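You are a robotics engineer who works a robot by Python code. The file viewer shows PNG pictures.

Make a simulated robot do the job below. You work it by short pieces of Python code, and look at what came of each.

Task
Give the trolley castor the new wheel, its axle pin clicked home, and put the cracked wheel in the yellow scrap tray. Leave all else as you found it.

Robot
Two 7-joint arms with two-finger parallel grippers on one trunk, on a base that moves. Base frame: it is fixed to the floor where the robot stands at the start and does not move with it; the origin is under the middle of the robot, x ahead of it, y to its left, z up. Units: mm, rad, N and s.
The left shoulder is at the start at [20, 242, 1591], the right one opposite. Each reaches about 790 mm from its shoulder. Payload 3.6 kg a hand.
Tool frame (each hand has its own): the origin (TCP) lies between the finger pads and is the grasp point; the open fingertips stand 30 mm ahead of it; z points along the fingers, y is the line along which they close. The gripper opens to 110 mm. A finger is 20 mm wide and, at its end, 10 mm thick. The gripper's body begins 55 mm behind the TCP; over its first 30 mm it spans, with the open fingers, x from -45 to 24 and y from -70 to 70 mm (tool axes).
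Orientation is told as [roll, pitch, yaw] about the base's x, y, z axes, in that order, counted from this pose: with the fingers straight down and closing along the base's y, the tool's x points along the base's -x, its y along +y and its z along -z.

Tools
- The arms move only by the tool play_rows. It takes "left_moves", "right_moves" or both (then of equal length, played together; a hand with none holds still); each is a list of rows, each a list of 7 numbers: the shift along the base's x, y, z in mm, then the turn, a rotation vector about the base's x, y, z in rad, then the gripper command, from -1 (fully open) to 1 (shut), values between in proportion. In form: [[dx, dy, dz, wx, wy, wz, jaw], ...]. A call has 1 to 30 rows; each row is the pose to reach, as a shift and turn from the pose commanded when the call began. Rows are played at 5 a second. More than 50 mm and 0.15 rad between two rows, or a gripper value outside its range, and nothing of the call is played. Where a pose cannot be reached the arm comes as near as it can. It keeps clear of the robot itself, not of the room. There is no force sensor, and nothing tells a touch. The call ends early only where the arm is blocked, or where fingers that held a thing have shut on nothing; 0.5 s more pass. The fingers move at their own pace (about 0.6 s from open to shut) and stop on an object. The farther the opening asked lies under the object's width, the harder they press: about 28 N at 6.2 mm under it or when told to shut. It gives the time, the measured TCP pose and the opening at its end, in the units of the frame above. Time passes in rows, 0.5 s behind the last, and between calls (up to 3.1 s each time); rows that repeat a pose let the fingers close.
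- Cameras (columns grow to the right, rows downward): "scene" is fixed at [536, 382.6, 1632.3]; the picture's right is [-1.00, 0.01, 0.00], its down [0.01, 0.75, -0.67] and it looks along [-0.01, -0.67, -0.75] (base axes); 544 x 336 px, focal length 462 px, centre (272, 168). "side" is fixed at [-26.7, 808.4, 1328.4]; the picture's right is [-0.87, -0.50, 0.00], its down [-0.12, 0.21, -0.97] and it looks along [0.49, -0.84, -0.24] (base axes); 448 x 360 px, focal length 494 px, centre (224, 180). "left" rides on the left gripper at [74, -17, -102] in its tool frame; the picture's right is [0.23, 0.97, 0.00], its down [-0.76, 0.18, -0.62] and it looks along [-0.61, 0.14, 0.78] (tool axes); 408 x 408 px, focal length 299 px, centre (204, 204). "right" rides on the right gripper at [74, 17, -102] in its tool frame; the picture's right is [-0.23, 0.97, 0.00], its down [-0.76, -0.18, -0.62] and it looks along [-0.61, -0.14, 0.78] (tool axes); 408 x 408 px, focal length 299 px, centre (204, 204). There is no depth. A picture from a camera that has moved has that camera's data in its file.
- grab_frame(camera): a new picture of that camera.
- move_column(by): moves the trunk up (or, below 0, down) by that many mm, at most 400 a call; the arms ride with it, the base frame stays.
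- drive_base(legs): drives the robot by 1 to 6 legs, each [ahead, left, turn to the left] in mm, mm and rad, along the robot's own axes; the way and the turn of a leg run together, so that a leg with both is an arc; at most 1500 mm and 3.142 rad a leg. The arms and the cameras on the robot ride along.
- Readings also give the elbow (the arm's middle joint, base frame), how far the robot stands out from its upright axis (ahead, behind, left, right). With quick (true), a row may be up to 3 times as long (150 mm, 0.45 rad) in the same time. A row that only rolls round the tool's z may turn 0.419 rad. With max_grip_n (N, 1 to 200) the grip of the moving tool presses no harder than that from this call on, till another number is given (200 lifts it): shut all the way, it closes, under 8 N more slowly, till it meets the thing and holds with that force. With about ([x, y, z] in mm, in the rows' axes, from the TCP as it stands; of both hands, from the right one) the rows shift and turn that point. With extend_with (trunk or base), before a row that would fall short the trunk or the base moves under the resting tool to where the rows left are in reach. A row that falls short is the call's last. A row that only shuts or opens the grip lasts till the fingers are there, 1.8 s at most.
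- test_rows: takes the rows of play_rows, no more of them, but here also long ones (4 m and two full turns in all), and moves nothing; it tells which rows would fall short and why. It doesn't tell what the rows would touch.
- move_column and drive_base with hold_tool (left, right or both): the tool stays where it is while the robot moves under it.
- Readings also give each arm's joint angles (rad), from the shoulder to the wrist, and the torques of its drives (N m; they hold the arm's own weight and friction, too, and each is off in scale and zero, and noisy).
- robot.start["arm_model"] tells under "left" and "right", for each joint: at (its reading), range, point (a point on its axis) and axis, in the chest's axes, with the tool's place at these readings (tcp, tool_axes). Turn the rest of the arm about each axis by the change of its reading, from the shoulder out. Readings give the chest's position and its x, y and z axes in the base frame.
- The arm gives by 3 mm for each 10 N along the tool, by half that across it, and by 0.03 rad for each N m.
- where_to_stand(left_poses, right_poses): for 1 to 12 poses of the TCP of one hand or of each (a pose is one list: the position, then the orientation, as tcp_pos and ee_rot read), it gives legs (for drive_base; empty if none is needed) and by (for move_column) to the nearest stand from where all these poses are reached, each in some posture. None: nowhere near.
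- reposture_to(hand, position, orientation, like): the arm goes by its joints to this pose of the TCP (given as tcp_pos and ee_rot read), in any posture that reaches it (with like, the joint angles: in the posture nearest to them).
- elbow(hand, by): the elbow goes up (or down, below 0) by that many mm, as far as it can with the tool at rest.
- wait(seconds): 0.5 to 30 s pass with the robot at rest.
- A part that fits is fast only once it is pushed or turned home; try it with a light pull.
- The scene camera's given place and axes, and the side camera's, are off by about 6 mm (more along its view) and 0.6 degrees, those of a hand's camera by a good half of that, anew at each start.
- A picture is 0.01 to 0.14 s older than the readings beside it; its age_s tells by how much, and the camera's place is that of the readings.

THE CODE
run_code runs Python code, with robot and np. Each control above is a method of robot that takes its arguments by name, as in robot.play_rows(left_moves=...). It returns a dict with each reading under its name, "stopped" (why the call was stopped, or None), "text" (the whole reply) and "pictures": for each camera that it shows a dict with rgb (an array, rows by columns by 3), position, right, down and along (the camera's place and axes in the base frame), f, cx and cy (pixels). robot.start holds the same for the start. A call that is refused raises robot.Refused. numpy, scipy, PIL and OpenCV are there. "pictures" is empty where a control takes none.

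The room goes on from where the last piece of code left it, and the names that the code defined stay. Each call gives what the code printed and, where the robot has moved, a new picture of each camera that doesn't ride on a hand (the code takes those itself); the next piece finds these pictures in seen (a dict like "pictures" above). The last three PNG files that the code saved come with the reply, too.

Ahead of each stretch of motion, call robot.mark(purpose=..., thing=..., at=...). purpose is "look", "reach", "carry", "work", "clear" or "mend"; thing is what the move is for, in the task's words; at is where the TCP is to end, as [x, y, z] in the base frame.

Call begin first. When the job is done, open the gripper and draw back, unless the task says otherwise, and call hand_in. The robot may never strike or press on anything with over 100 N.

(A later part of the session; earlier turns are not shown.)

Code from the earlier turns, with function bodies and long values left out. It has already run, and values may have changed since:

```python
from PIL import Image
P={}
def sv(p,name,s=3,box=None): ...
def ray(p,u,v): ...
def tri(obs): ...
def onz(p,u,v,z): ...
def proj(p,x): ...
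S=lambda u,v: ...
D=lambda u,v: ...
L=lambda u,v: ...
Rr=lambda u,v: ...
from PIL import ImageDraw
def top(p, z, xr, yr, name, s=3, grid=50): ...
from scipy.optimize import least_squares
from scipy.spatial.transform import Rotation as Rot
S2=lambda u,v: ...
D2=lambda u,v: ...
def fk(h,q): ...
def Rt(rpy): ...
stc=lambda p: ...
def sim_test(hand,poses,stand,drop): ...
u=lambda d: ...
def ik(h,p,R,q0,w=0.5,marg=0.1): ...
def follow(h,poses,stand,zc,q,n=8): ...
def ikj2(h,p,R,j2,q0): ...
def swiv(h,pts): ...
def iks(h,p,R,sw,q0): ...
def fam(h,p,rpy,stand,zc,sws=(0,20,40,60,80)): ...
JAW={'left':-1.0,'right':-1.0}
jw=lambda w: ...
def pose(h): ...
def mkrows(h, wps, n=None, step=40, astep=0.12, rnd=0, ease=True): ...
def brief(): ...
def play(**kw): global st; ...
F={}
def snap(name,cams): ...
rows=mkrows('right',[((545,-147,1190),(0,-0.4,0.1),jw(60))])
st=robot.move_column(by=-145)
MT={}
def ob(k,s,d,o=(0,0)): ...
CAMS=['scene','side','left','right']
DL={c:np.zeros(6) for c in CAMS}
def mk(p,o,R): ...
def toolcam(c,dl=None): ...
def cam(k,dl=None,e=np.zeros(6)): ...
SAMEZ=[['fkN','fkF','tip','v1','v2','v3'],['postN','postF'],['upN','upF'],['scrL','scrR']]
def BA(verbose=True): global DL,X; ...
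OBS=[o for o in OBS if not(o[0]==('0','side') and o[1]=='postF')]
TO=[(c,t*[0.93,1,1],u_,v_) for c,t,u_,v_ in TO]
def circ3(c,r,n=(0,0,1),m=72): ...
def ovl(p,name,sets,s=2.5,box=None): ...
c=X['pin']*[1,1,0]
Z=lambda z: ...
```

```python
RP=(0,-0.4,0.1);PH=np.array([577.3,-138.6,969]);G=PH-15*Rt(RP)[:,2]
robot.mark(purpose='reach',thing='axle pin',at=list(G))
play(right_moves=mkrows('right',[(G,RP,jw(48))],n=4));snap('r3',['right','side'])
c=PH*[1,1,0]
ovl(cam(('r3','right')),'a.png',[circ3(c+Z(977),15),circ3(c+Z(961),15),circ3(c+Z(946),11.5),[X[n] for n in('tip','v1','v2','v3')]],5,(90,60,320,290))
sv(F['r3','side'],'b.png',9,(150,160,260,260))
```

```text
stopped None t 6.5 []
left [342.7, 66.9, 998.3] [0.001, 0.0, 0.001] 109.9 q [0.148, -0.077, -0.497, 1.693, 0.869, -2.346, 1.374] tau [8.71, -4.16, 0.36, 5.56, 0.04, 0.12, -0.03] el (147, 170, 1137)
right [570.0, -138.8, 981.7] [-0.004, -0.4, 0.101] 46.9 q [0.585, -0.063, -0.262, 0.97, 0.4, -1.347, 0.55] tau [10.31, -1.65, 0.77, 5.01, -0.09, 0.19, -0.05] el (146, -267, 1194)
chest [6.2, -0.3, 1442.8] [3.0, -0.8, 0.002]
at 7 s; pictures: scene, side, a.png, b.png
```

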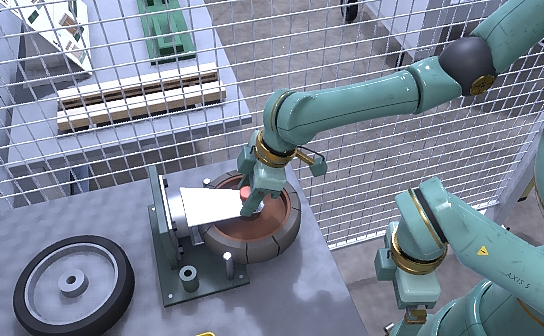

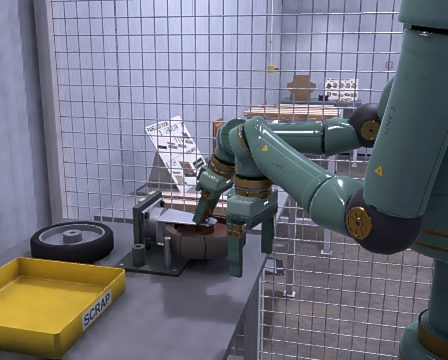

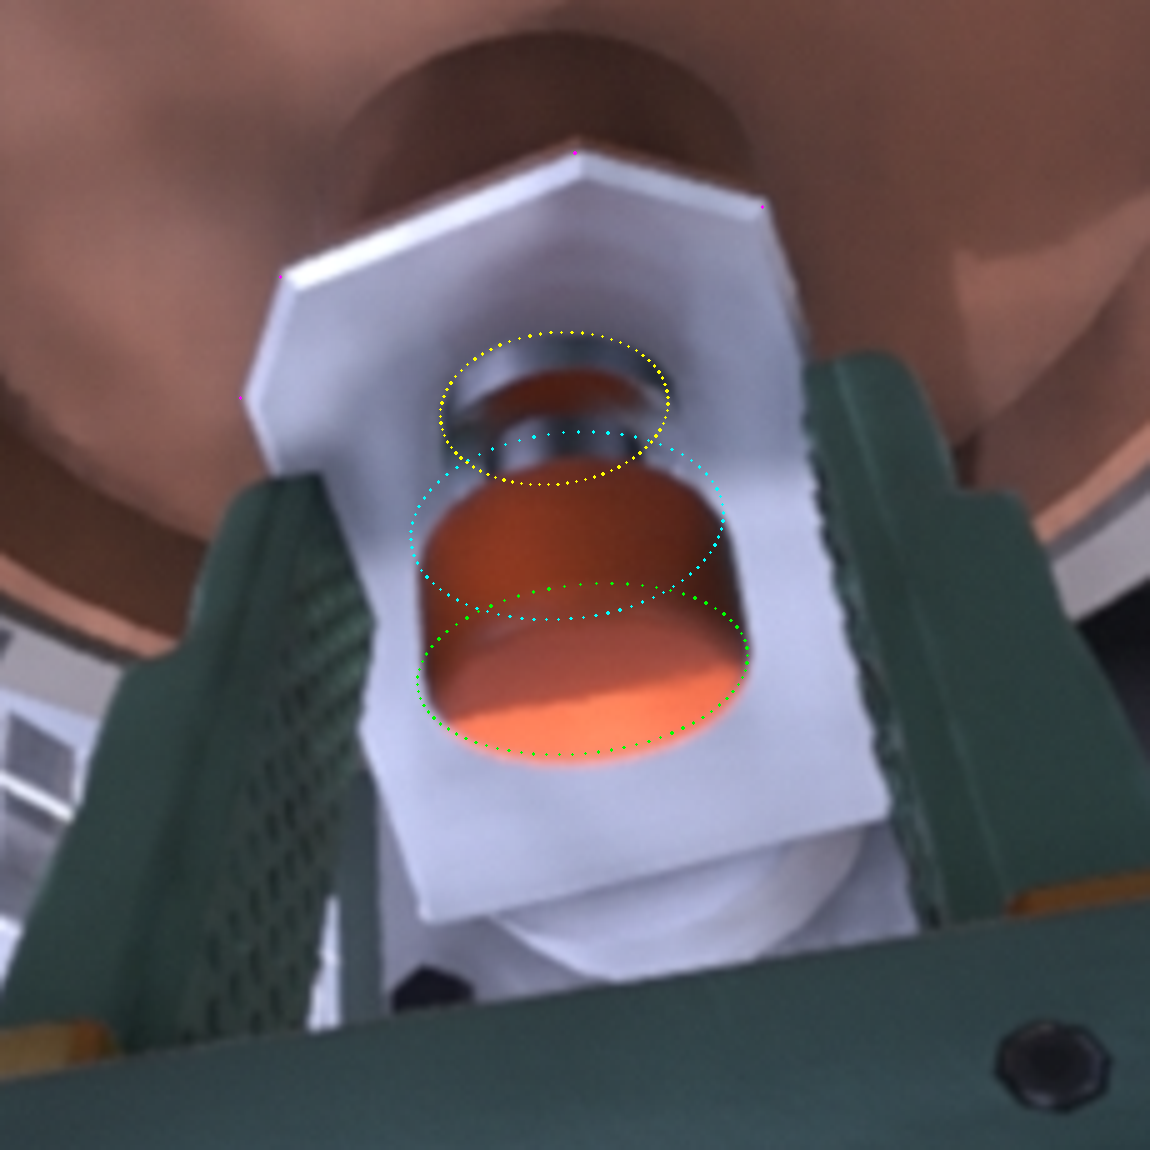

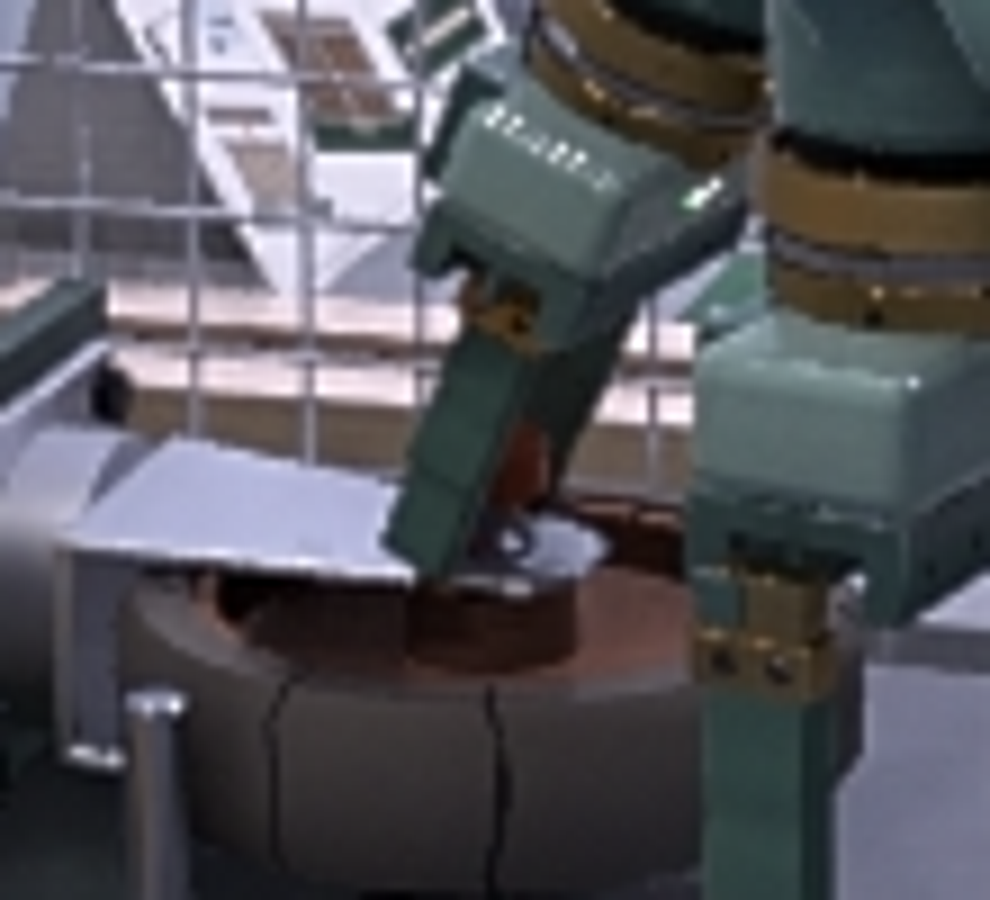

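```python
robot.mark(purpose='reach',thing='axle pin',at=[571.5,-138.4,982])
play(right_moves=[[1.5,0.4,0.3,0,0,0,jw(36)],[1.5,0.4,0.3,0,0,0,1]]);snap('r4',['right'])
PINHOME=(np.array(st['right_tcp_pos']),np.array(st['right_ee_rot']))
sv(F['r4','right'],'a.png',5,(90,60,320,290))
```

```text
stopped None t 7.2 []
left [342.5, 66.8, 998.4] [0.001, 0.0, 0.001] 109.9 q [0.148, -0.077, -0.497, 1.693, 0.869, -2.346, 1.374] tau [8.53, -3.86, 0.3, 5.56, 0.06, 0.07, -0.03] el (147, 170, 1137)
right [570.5, -138.9, 982.6] [-0.004, -0.403, 0.107] 28.5 q [0.59, -0.063, -0.262, 0.963, 0.403, -1.347, 0.541] tau [10.84, -0.97, 0.68, 5.23, -0.16, 0.53, -0.01] el (149, -265, 1198)
chest [5.8, -0.3, 1442.8] [2.9, -0.8, 0.002]
at 7 s; pictures: scene, side, a.png
```

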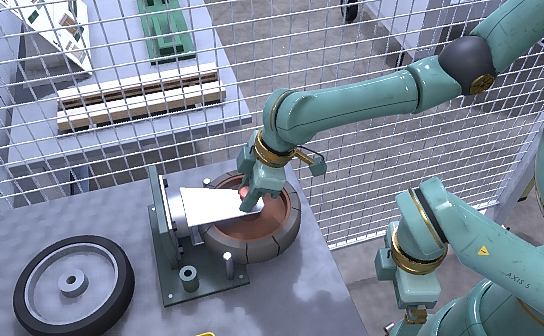

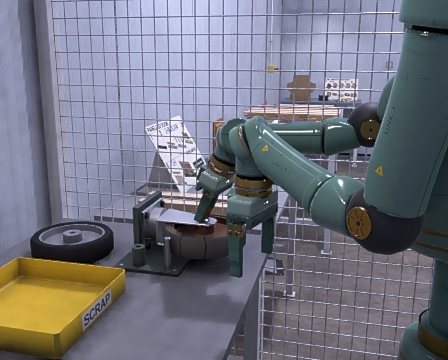

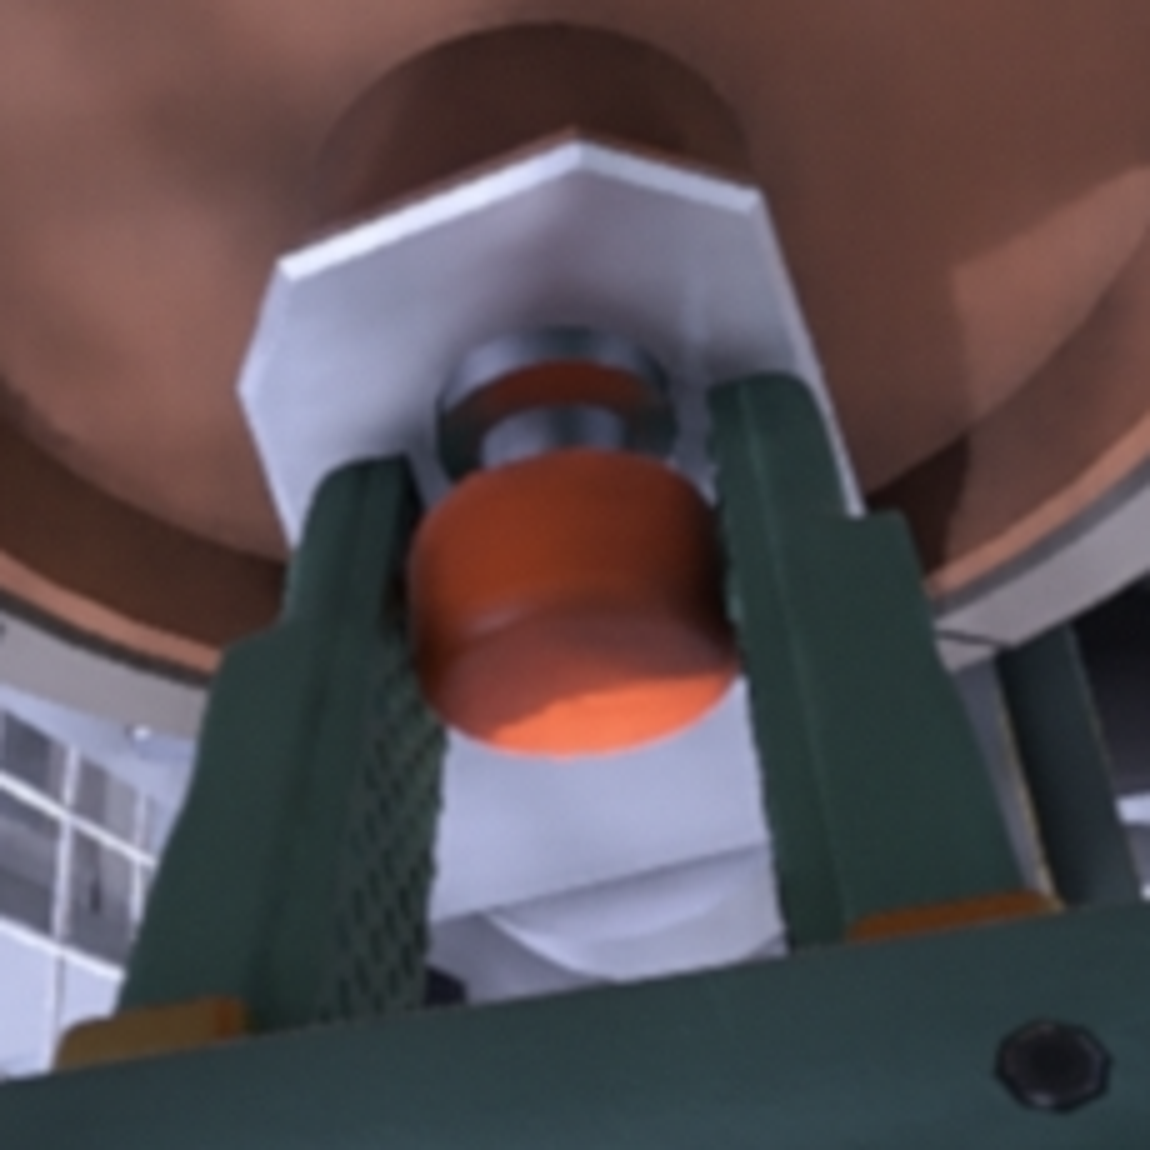

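```python
robot.mark(purpose='work',thing='axle pin',at=[571,-139,1072])
play(right_moves=[[0,0,z,0,0,0,1] for z in (2,5,9,14,21,31,44,58,72,83,90)]);snap('r5',['right','side','scene'])
sv(F['r5','right'],'a.png',4,(60,0,350,260));sv(F['r5','side'],'b.png',9,(150,160,260,270))
```

```text
stopped None t 9.9 []
left [342.9, 66.9, 998.2] [0.001, 0.002, 0.001] 109.9 q [0.148, -0.077, -0.497, 1.693, 0.869, -2.346, 1.374] tau [8.46, -3.99, 0.23, 5.76, 0.05, 0.11, -0.03] el (147, 170, 1137)
right [572.9, -138.9, 1071.7] [-0.003, -0.402, 0.103] 28.5 q [0.59, -0.115, -0.159, 1.25, 0.482, -1.728, 0.618] tau [11.05, -1.67, -0.13, 5.21, -0.04, 0.23, -0.14] el (153, -253, 1195)
chest [6.4, -0.2, 1442.8] [3.0, -0.8, 0.002]
at 10 s; pictures: scene, side, a.png, b.png
```

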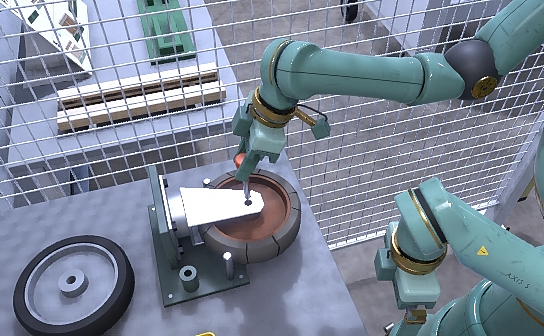

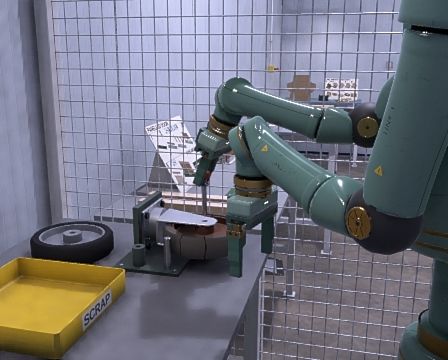

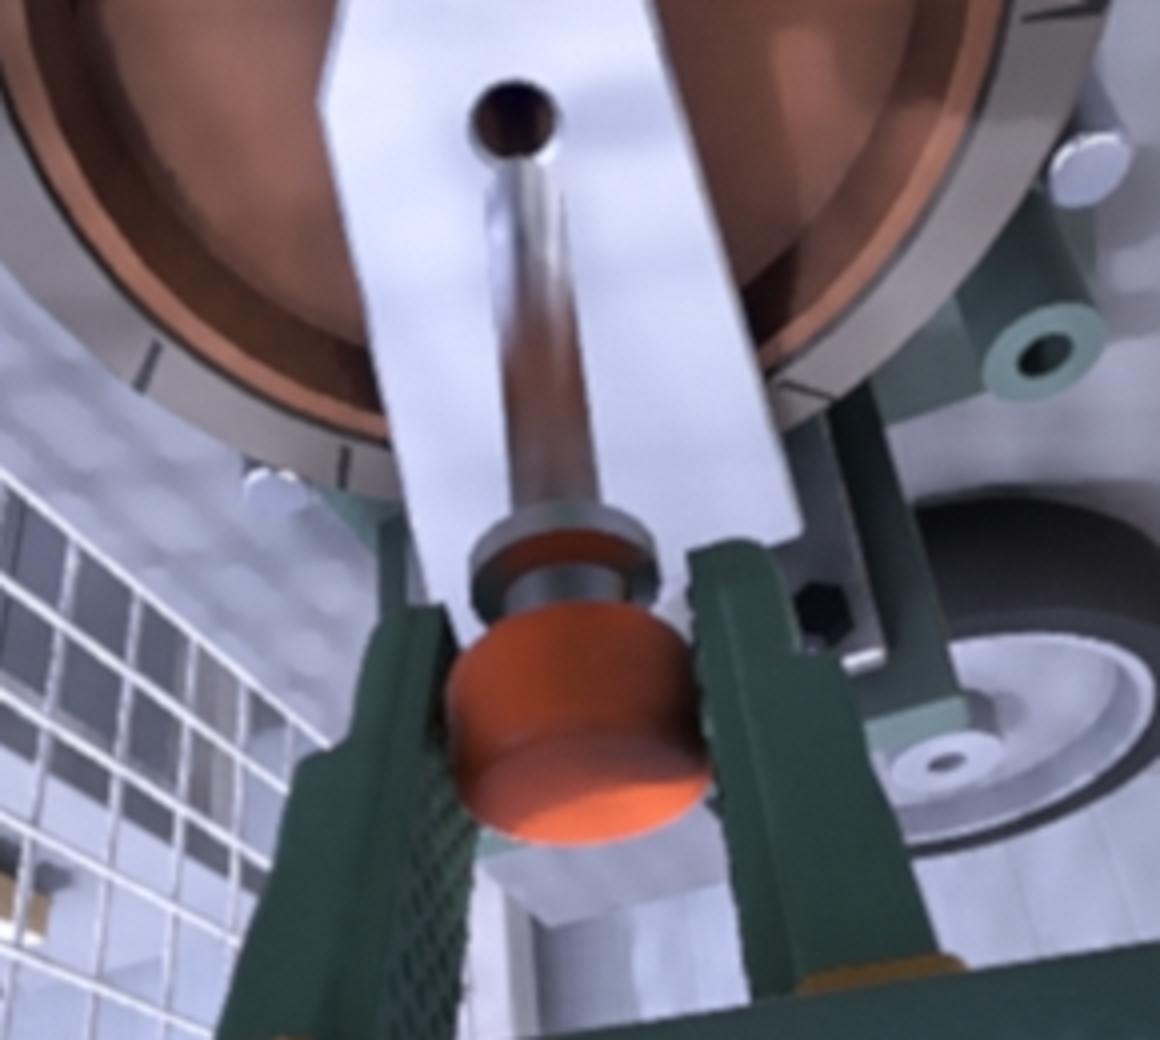

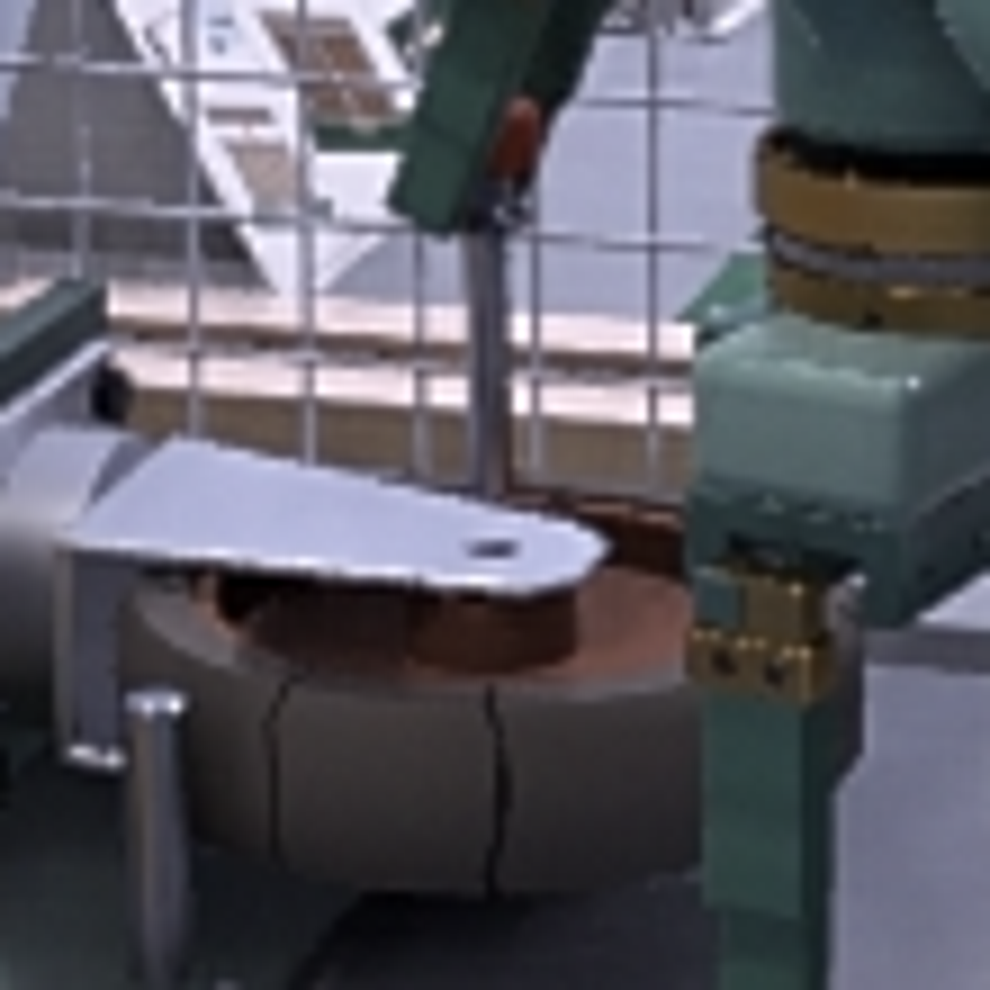

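```python
PINUP=(np.array(st['right_tcp_pos']),np.array(st['right_ee_rot']))
rr=mkrows('right',[((400,-225,1050),(0,-0.8,0.6),1),((322,-243,953),(0,-1.0,0.85),1)],n=12,rnd=50)
lr=mkrows('left',[((385,42,1015),(0,0,-1.02),jw(50))],n=12)
t=robot.test_rows(left_moves=lr,right_moves=rr)['text'];print(t,np.abs(np.diff(rr,axis=0)).max(0))
if t.startswith('every'):
    robot.mark(purpose='carry',thing='axle pin',at=[322,-243,953])
    play(left_moves=lr,right_moves=rr);snap('p1',['left','right'])
    sv(F['p1','left'],'a.png',2);sv(F['p1','right'],'b.png',2);print(st['stands out'])
```

```text
every row is in reach [27.01509186 13.45285951 25.52716426  0.03735556  0.05885156  0.07688517
  0.        ]
stopped None t 12.9 []
left [383.7, 42.0, 1015.7] [-0.001, -0.002, -1.021] 49.2 q [0.41, 0.017, -0.709, 1.529, 1.108, -2.288, 0.545] tau [11.7, -4.13, 2.51, 5.22, 0.08, 0.0, 0.02] el (224, 171, 1162)
right [321.4, -243.7, 953.3] [-0.005, -0.994, 0.849] 28.5 q [-0.365, 0.412, -0.014, 1.672, 1.663, -0.887, -1.155] tau [1.96, 5.62, 2.54, 4.99, 0.38, 0.19, -0.06] el (-157, -334, 1165)
chest [6.2, -0.4, 1443.2] [3.0, -0.8, 0.002]
[445.0, 270.0, 308.0, 428.0]
at 13 s; pictures: scene, side, a.png, b.png
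```

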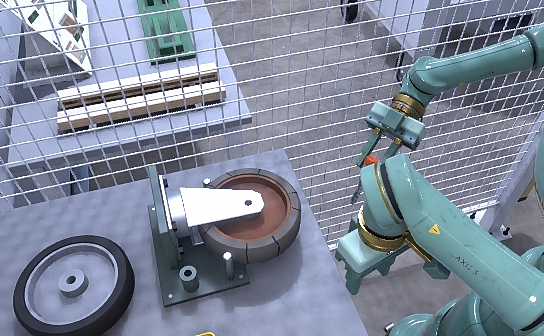

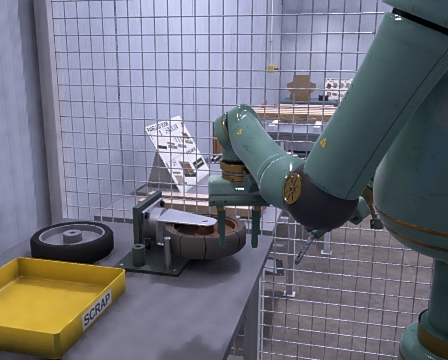

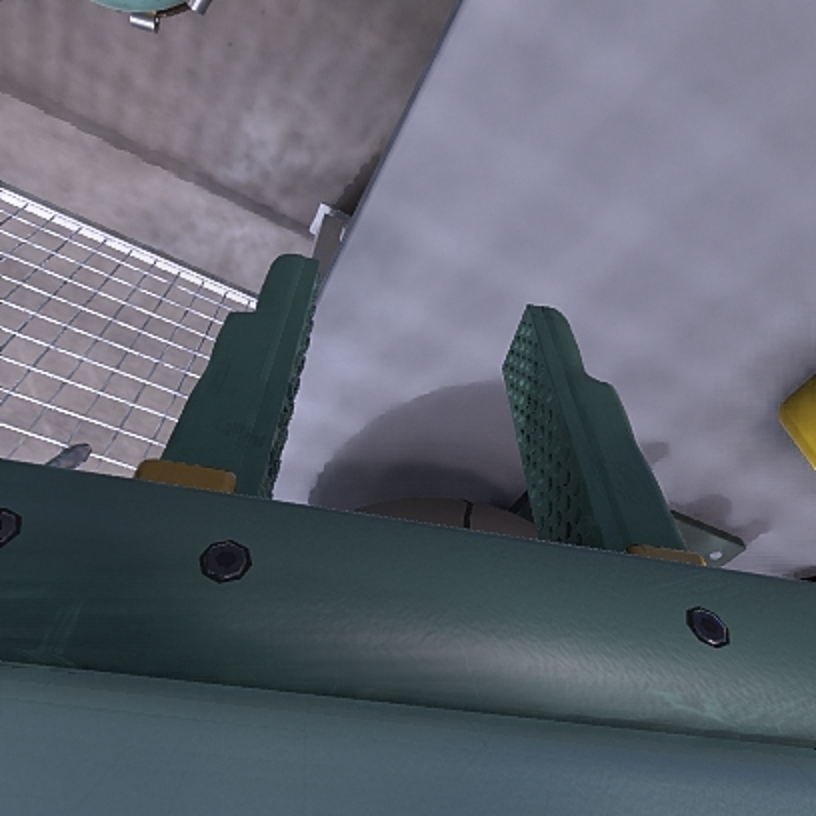

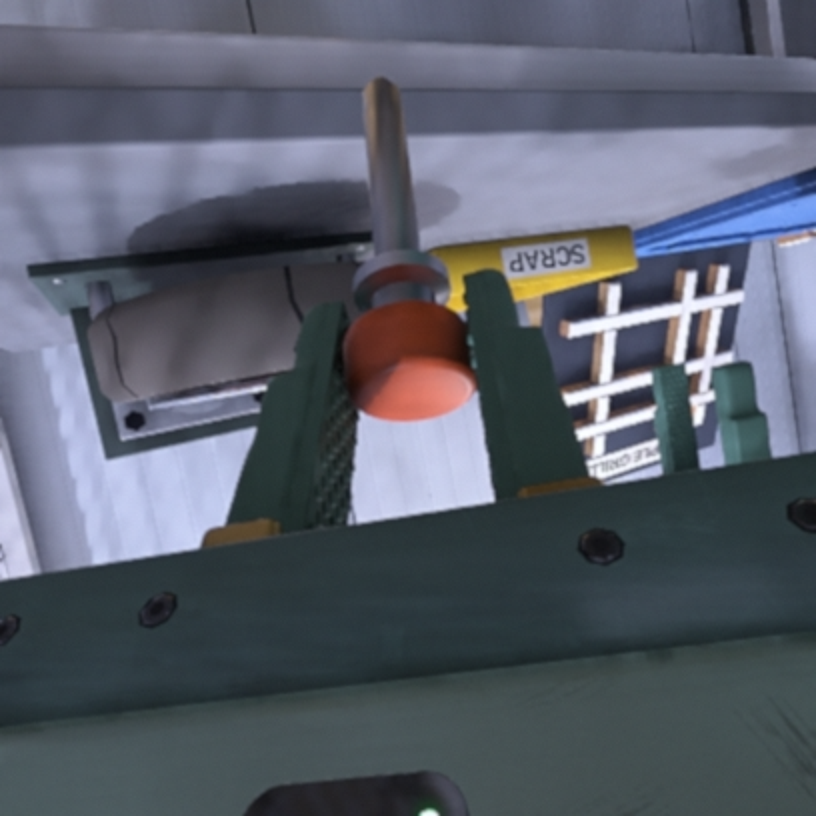

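```python
robot.mark(purpose='reach',thing='cracked wheel',at=[491,-139,1015])
st=robot.drive_base(legs=[[125,68,-0.55]]);brief();print(st['stands out'])
snap('d1',['left','right','scene','side'])
sv(F['d1','left'],'a.png',2.5);sv(F['d1','right'],'b.png',2.5)
```

```text
stopped None t 15.0 []
left [484.9, -132.3, 1016.1] [0.001, -0.003, -1.57] 49.2 q [0.41, 0.017, -0.709, 1.531, 1.108, -2.288, 0.545] tau [11.02, -3.04, 2.27, 5.73, -0.03, 0.19, -0.05] el (422, 20, 1161)
right [282.4, -344.3, 953.7] [0.006, -1.003, 0.292] 28.5 q [-0.363, 0.412, -0.014, 1.665, 1.679, -0.892, -1.162] tau [1.86, 5.09, 2.66, 4.94, 0.5, 0.14, -0.1] el (-168, -213, 1165)
chest [138.9, 29.9, 1441.8] [134.9, 30.0, -0.552]
[444.0, 293.0, 307.0, 428.0]
at 15 s; pictures: scene, side, a.png, b.png
```

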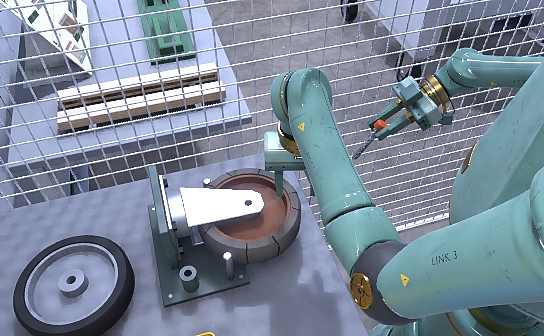

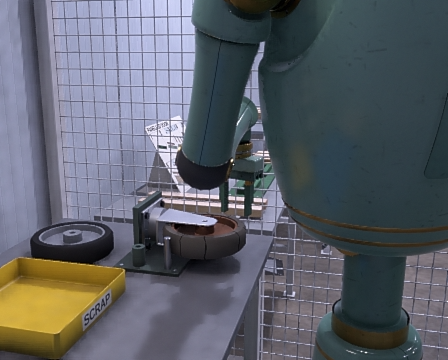

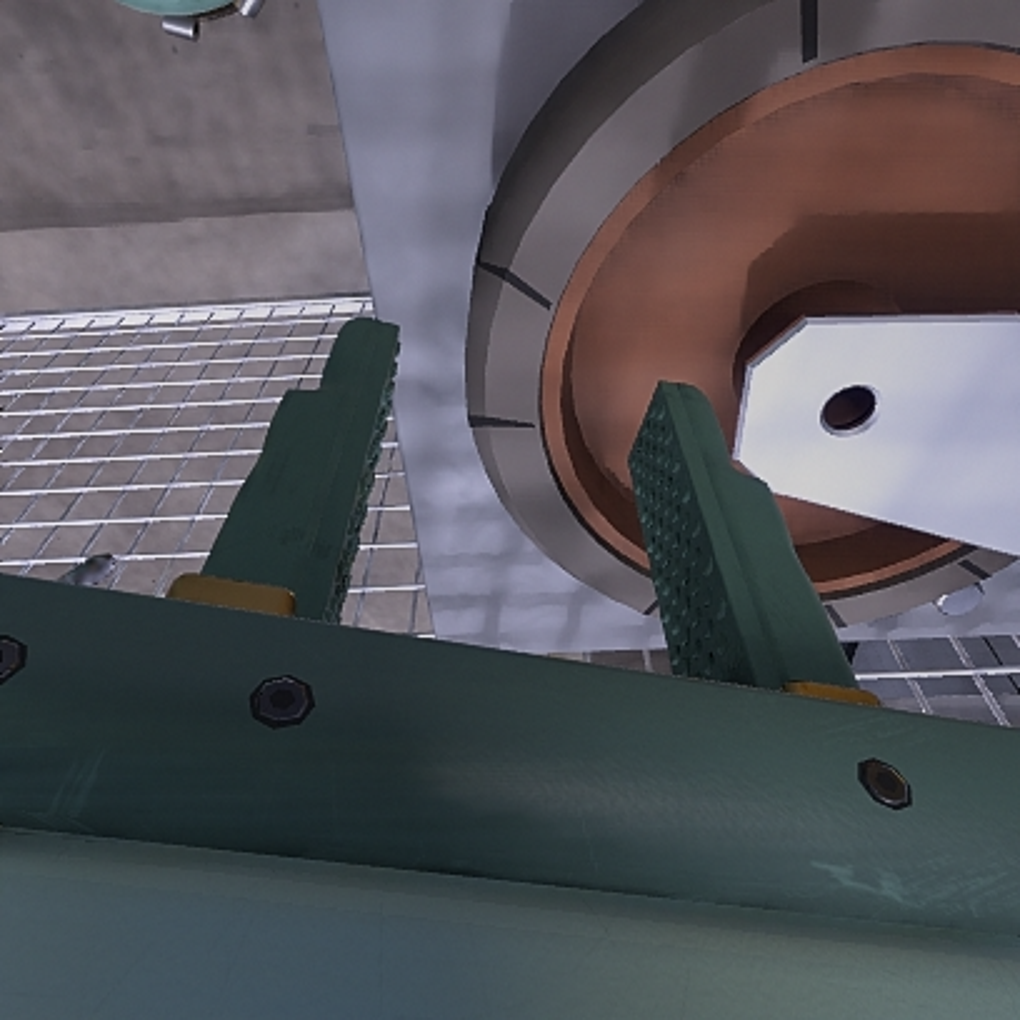

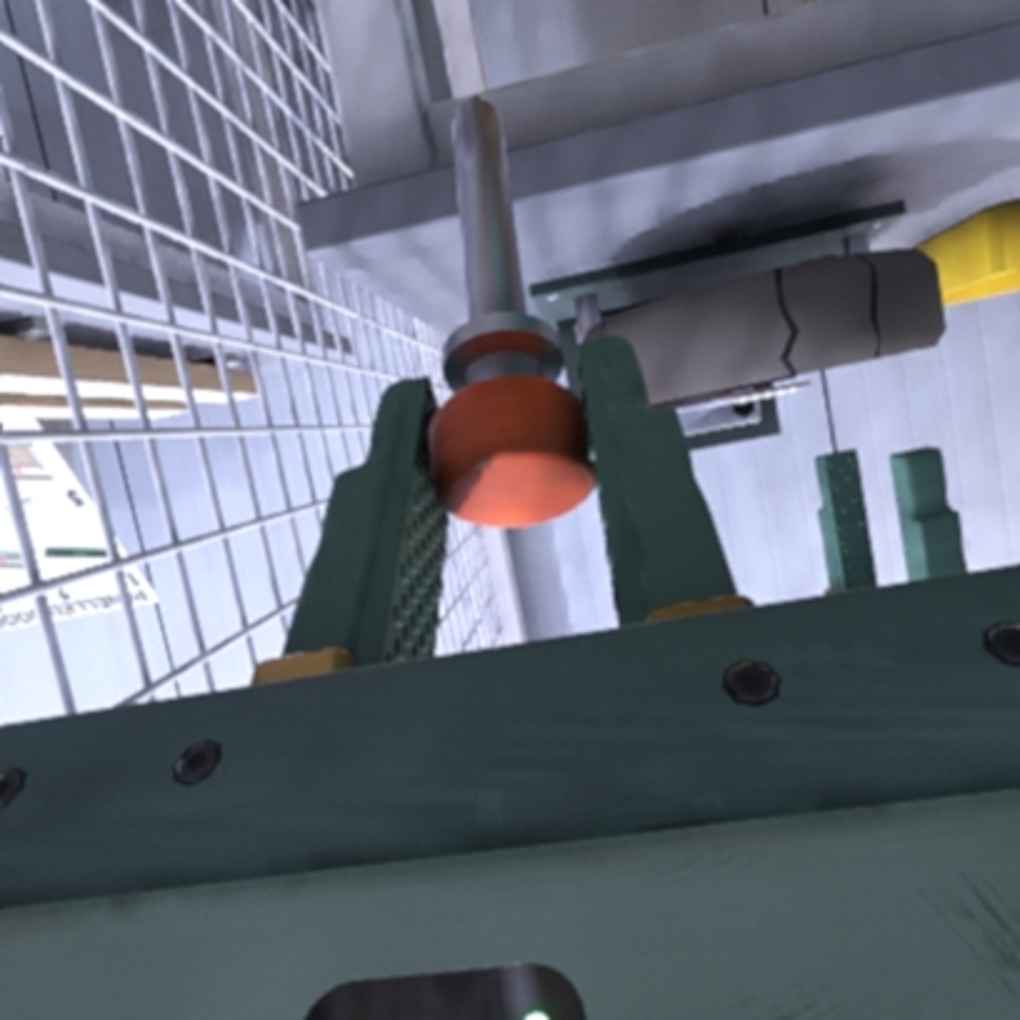

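```python
OBS=[o for o in OBS if not(o[0]==('0','scene') and o[1]=='tip')]
ob(('d1','left'),2.5,dict(v1=(803,315),tip=(745,362),v2=(733,454),hole=(851,410),postF=(961,601)))
ob(('r3','right'),5,dict(tip=(582,149),v1=(766,201),v2=(282,273),fkF=(427,922),fkN=(891,817),tipT=(584,178)),(90,60))
ob(('d1','left'),2.5,dict(tipT=(750,368)))
ob(('r5','right'),4,dict(hole=(515,121),postN=(1091,168),postF=(277,490),bush=(1045,353),nhub=(947,762),fkN=(803,533),v3=(319,100)),(60,0))
ob(('d1','right'),2.5,dict(plc=(905,212),scrR=(880,226),tab=(306,251)))
ob(('r5','side'),9,dict(hole=(492,548)),(150,160))
for (x,y),(u_,v_) in zip([(9.3,-1),(9.3,1),(-9.3,1)],[(399,325),(660,381),(629,461)]): TO.append(('left',np.array([x,y*49.2/2,30]),u_/2.5,v_/2.5))
SAMEZ=[['fkN','fkF','hole','tipT'],['tip','v1','v2','v3'],['postN','postF'],['upN','upF'],['scrL','scrR']]
BA()
c=X['hole']*[1,1,0]
sets=[circ3(c+Z(937),80),circ3(c+Z(937),94),circ3(c+Z(935),74),circ3(c+Z(919),68),circ3(c+Z(919),23),circ3(c+Z(928),100)]
ovl(cam(('d1','left')),'a.png',sets,5,(178,0,408,260));ovl(cam(('r2','right')),'b.png',sets,4,(30,0,380,220));sv(F['d1','right'],'c.png',8,(230,70,400,200))
```

```text
scene [0.8 5.1 2. ] [-0.0005 -0.0008 -0.0016]
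side [1.3 2.  2.1] [-0.0011  0.0018 -0.0004]
left [-4.  -0.5  4.4] [ 0.0016 -0.0047  0.0019]
right [ 1.9 -2.1 -0.8] [-0.0034 -0.0036 -0.0042]
bush [680.4 -18.7 902.8]
fkF [ 706.7 -177.5  948.2]
fkN [681.3 -87.5 948.6]
hole [ 575.2 -138.6  948.4]
nhub [883.8  -8.9 902.3]
pin [ 575.6 -138.9  979.3]
plc [573.4 -24.8 856.6]
postF [ 660.3 -206.2  932.8]
postN [609.8 -35.2 932.7]
scrL [715.8   2.7 859.6]
scrR [589.7 -33.8 859.7]
tab [ 500.8 -376.9  847. ]
tip [ 544.5 -133.   946.5]
tipT [ 545.5 -133.1  948.6]
upF [ 751.9 -204.6  981.8]
upN [707.9 -53.4 981.8]
v1 [ 552.6 -117.9  946.8]
v2 [ 553.2 -160.2  946.5]
v3 [ 568.1 -168.4  946.5]
big [(('0', 'side'), 'fkN', array([-1.1, -0.9])), (('0', 'right'), 'v2', array([ 0.1, -1.1])), (('r1', 'right'), 'pin', array([ 0.3, -1.6])), (('r2', 'right'), 'pin', array([-0.3,  1.4])), (('r2', 'right'), 'v1', array([-0.1, -1.2])), (('d1', 'left'), 'v2', array([0. , 1.4])), (('r3', 'right'), 'fkF', array([-0.3,  1. ])), (('r3', 'right'), 'fkN', array([12. , -2.1])), (('d1', 'right'), 'scrR', array([-1.8,  0.4]))]
tool [ 0.  -0.9  1.   0.6 -0.4  0.5 -0.7  0.8  0.9 -0.6  1.   0.2 -0.6  0.7
  0.  -0.3 -0.2  0.2 -0.2  0.2 -0.1 -0.3  1.   0.4 -1.1 -0.2 -1.1 -1.1]
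at 15 s; pictures: a.png, b.png, c.png
```

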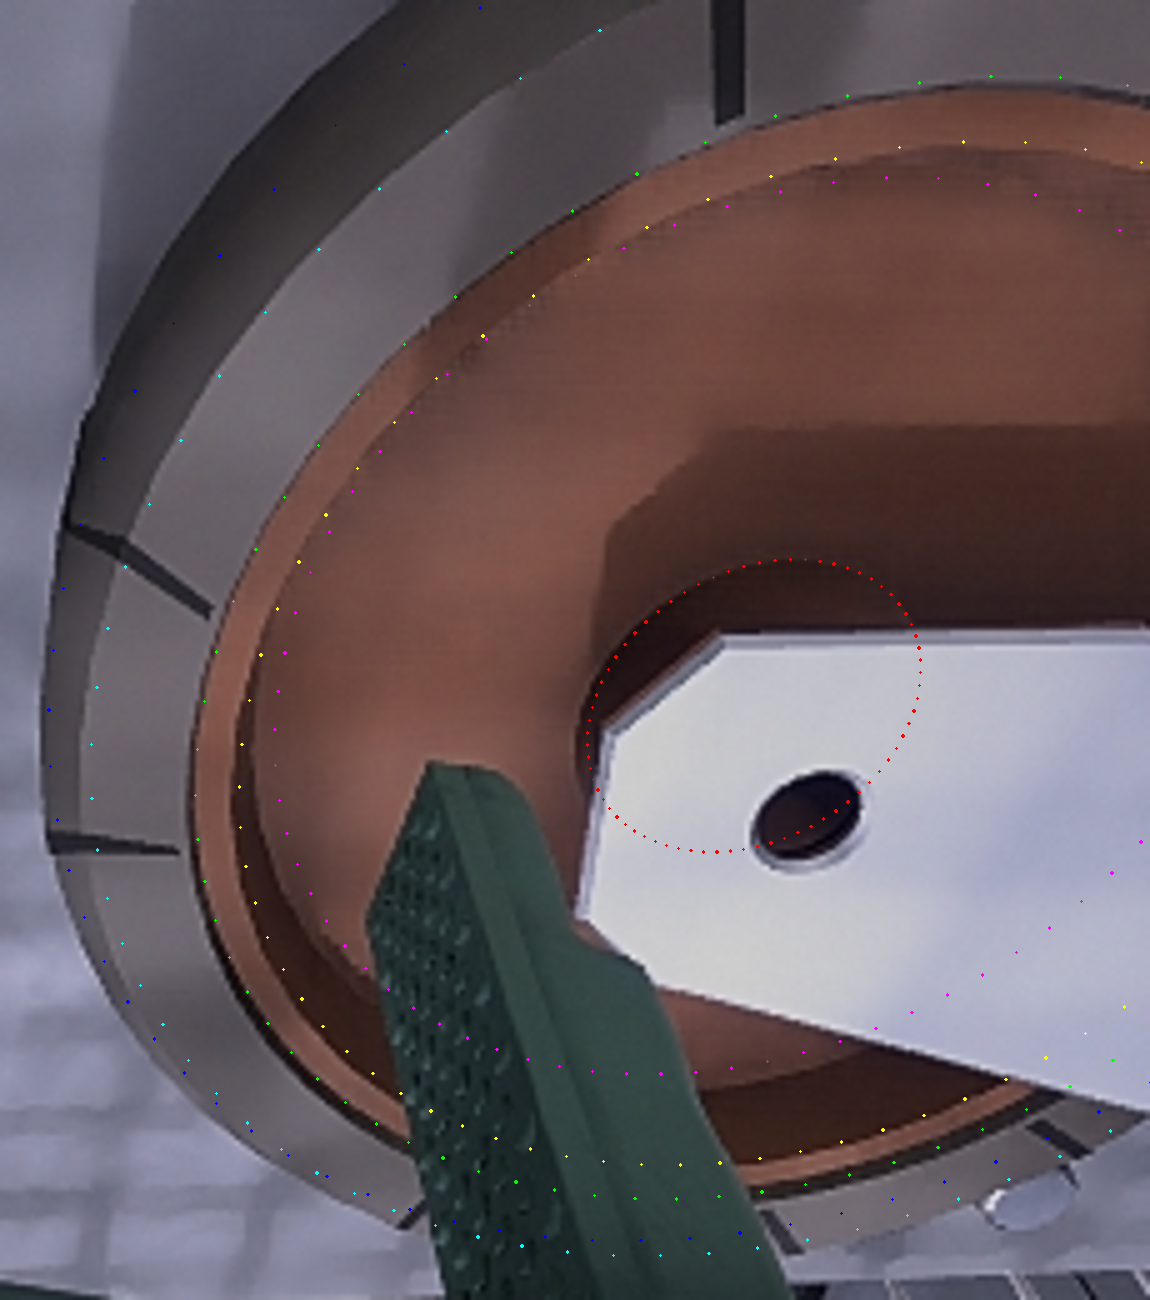

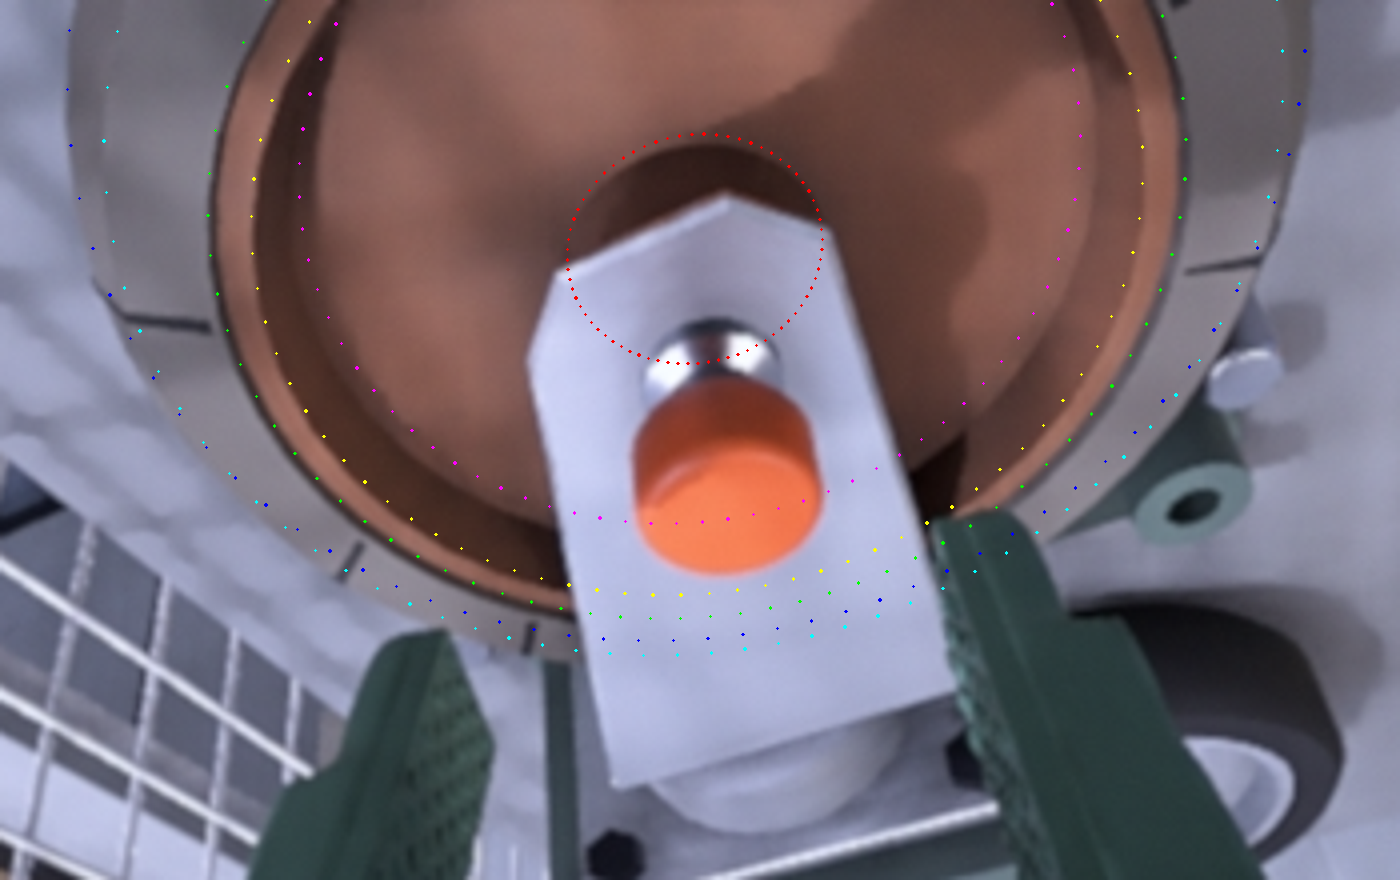

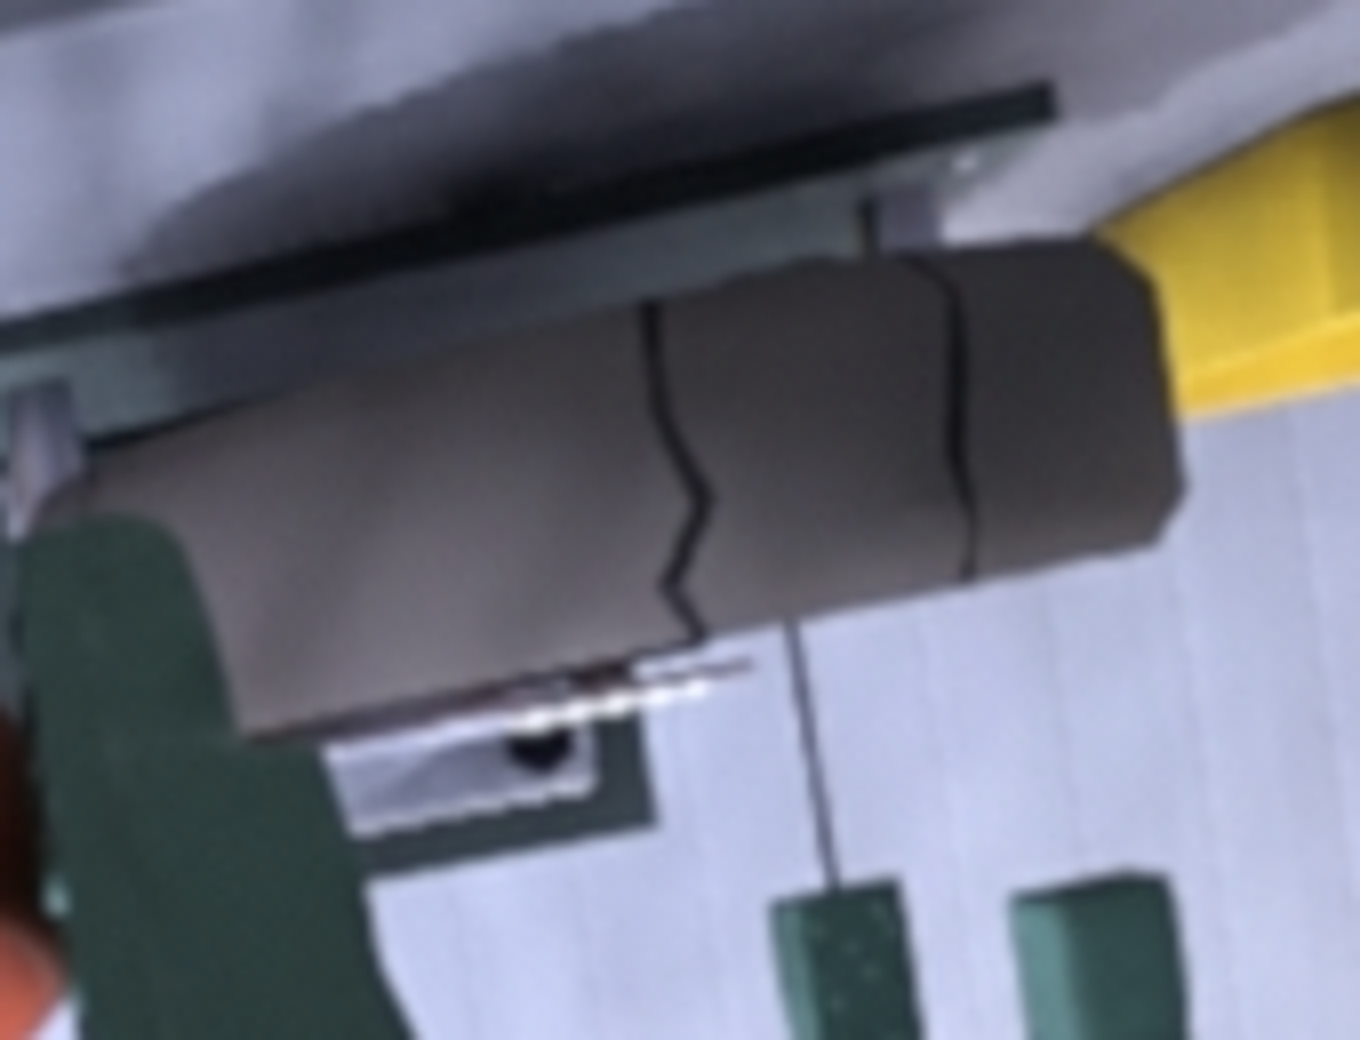

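```python
OBS=[o for o in OBS if not(o[0]==('r3','right') and o[1]=='fkN') and not(o[0]==('d1','right') and o[1]in('scrR','plc'))]
ob(('d1','right'),8,dict(plc=(1056,117),scrR=(965,162)),(230,70))
BA(False);print(X['hole'],X['tab'],X['nhub'],X['plc'])
A_={'tin':[(187,780),(830,1192),(1050,1105),(1000,81),(800,106),(570,213),(240,565)],'rin':[(233,780),(400,1100),(800,1165),(1010,1083),(965,146),(585,262),(265,640)],'web':[(254,760),(300,900),(370,982),(710,1088),(870,1052),(800,1073)],'sh':[(80,760),(130,545),(380,188),(600,30),(92,880),(400,1226)],'hb':[(576,735),(650,615),(790,560)]}
B_={'tin':[(208,230),(262,5),(300,470),(480,590),(1190,150),(1165,10),(1120,365),(1000,505)],'rin':[(252,220),(320,440),(480,565),(1143,140),(1090,345),(960,500),(290,65)],'web':[(315,190),(335,30),(380,400),(550,522),(1095,160),(1030,370),(910,465)],'sh':[(104,140),(124,315),(1285,50),(530,655)],'hb':[(700,142),(600,205),(800,200)]}
ks=list(A_);ca,cb=cam(('d1','left')),cam(('r2','right'))
def f(x):
    r=[]
    for i,k in enumerate(ks):
        r+=[np.linalg.norm(onz(ca,178+u_/5,v_/5,x[5+2*i])[:2]-x[:2])-x[4+2*i] for u_,v_ in A_[k]]
        r+=[np.linalg.norm(onz(cb,30+u_/4,v_/4,x[5+2*i])[:2]-x[2:4])-x[4+2*i] for u_,v_ in B_[k]]
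    return np.r_[r,(x[2:4]-X['hole'][:2])*0.7,(x[:2]-X['hole'][:2])*0.3]
s=least_squares(f,[575,-139,575,-139,79,937,74,935,70,919,94,937,23,919]);print(s.x[:4].round(1),dict(zip(ks,s.x[4:].reshape(-1,2).round(1))),s.fun.round(1))
cr=cam(('d1','right'));print(cr['position'])
def atd(p,u_,v_,pt):
    o,d=ray(p,u_,v_);t=((np.array(pt)[:2]-o[:2])@d[:2])/(d[:2]@d[:2]);return (o+t*d).round(1)
for n,(u_,v_) in dict(bot=(1105,240),botch=(1155,285),topch=(1187,490),top=(1160,541),forktipunder=(750,660),hubedge=(630,655)).items(): print(n,atd(cr,230+u_/8,70+v_/8,(575,-139)))
print('fingertip',atd(cr,230+860/8,70+888/8,(509.5,-132.3)),atd(cr,230+1085/8,70+880/8,(457,-132.3)))
```

```text
[ 575.34670815 -138.59408112  948.18941188] [ 500.76088085 -376.75131793  846.86154198] [883.84019591  -8.66681566 902.2409745 ] [573.34860493 -24.58441617 856.47628304]
[ 573.6 -138.6  574.7 -138.5] {'tin': array([ 79.7, 939.1]), 'rin': array([ 73.4, 937.4]), 'web': array([ 67.7, 924.5]), 'sh': array([ 93.5, 941. ]), 'hb': array([ 21.7, 919.3])} [-0.1  1.6  0.6 -0.2  0.3 -0.3  0.1 -0.   0.3  0.6 -0.2  0.2  0.4 -2.
 -1.4  0.1 -0.4  1.9  0.2  0.3  0.3 -0.4  0.2  0.5  0.8  0.2 -2.3 -1.7
  0.3  2.  -0.1 -1.7 -0.4  0.3 -0.1 -2.7  0.7 -2.3 -0.2  1.3  3.4 -0.3
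  0.3 -0.3  0.1  0.3 -0.1 -0.7 -0.2  0.5 -0.4  0.4  1.5  0.4  1.1 -0.3
 -1.8 -0.9 -0.4  0.1 -0.5 -0. ]
[ 156.57803515 -365.56783517  944.6058693 ]
bot [514.8 -66.8 890. ]
botch [509.9 -63.  899.2]
topch [509.5 -62.7 932.9]
top [513.4 -65.7 940.1]
forktipunder [ 559.1 -113.6  946.4]
hubedge [ 570.1 -130.4  941.2]
fingertip [ 509.2 -131.9  985.7] [ 456.9 -132.2  985.3]
at 15 s; pictures: none, as the robot has not moved
```

```python
LW=(0,0,-np.pi/2)
robot.mark(purpose='reach',thing='cracked wheel',at=[488.5,-138.6,952.5])
play(left_moves=mkrows('left',[((488.5,-138.6,985),LW,None),((488.5,-138.6,952.5),LW,None)],n=5,rnd=15));snap('g1',['left','right'])
c=np.array([574.5,-138.6,0])
def wsets(c,n=(0,0,1)):
    # c: centre of the tyre's top face
    n=np.array(n,float);return [circ3(c+n*z,r,n) for r,z in [(79.7,0),(93.7,0),(73.5,-2),(71,-19),(23,-19),(22,2),(8,2)]]
ovl(cam(('g1','left')),'a.png',wsets(c+Z(940))+[[X[n] for n in('tip','v1','v2','hole')]],3.5,(0,0,408,300));sv(F['g1','right'],'c.png',6,(230,70,400,200))
```

```text
stopped None t 16.2 []
left [488.1, -139.5, 954.2] [0.001, -0.001, -1.568] 48.9 q [0.44, 0.023, -0.796, 1.297, 0.942, -1.936, 0.356] tau [11.29, -2.91, 2.34, 4.24, 0.12, 0.33, -0.09] el (423, 17, 1166)
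right [282.7, -343.8, 953.7] [0.005, -1.003, 0.293] 28.5 q [-0.363, 0.412, -0.014, 1.665, 1.679, -0.892, -1.162] tau [2.14, 5.1, 2.67, 4.66, 0.51, 0.19, -0.15] el (-168, -213, 1165)
chest [139.0, 30.4, 1441.8] [134.7, 30.0, -0.55]
at 16 s; pictures: scene, side, a.png, c.png
```

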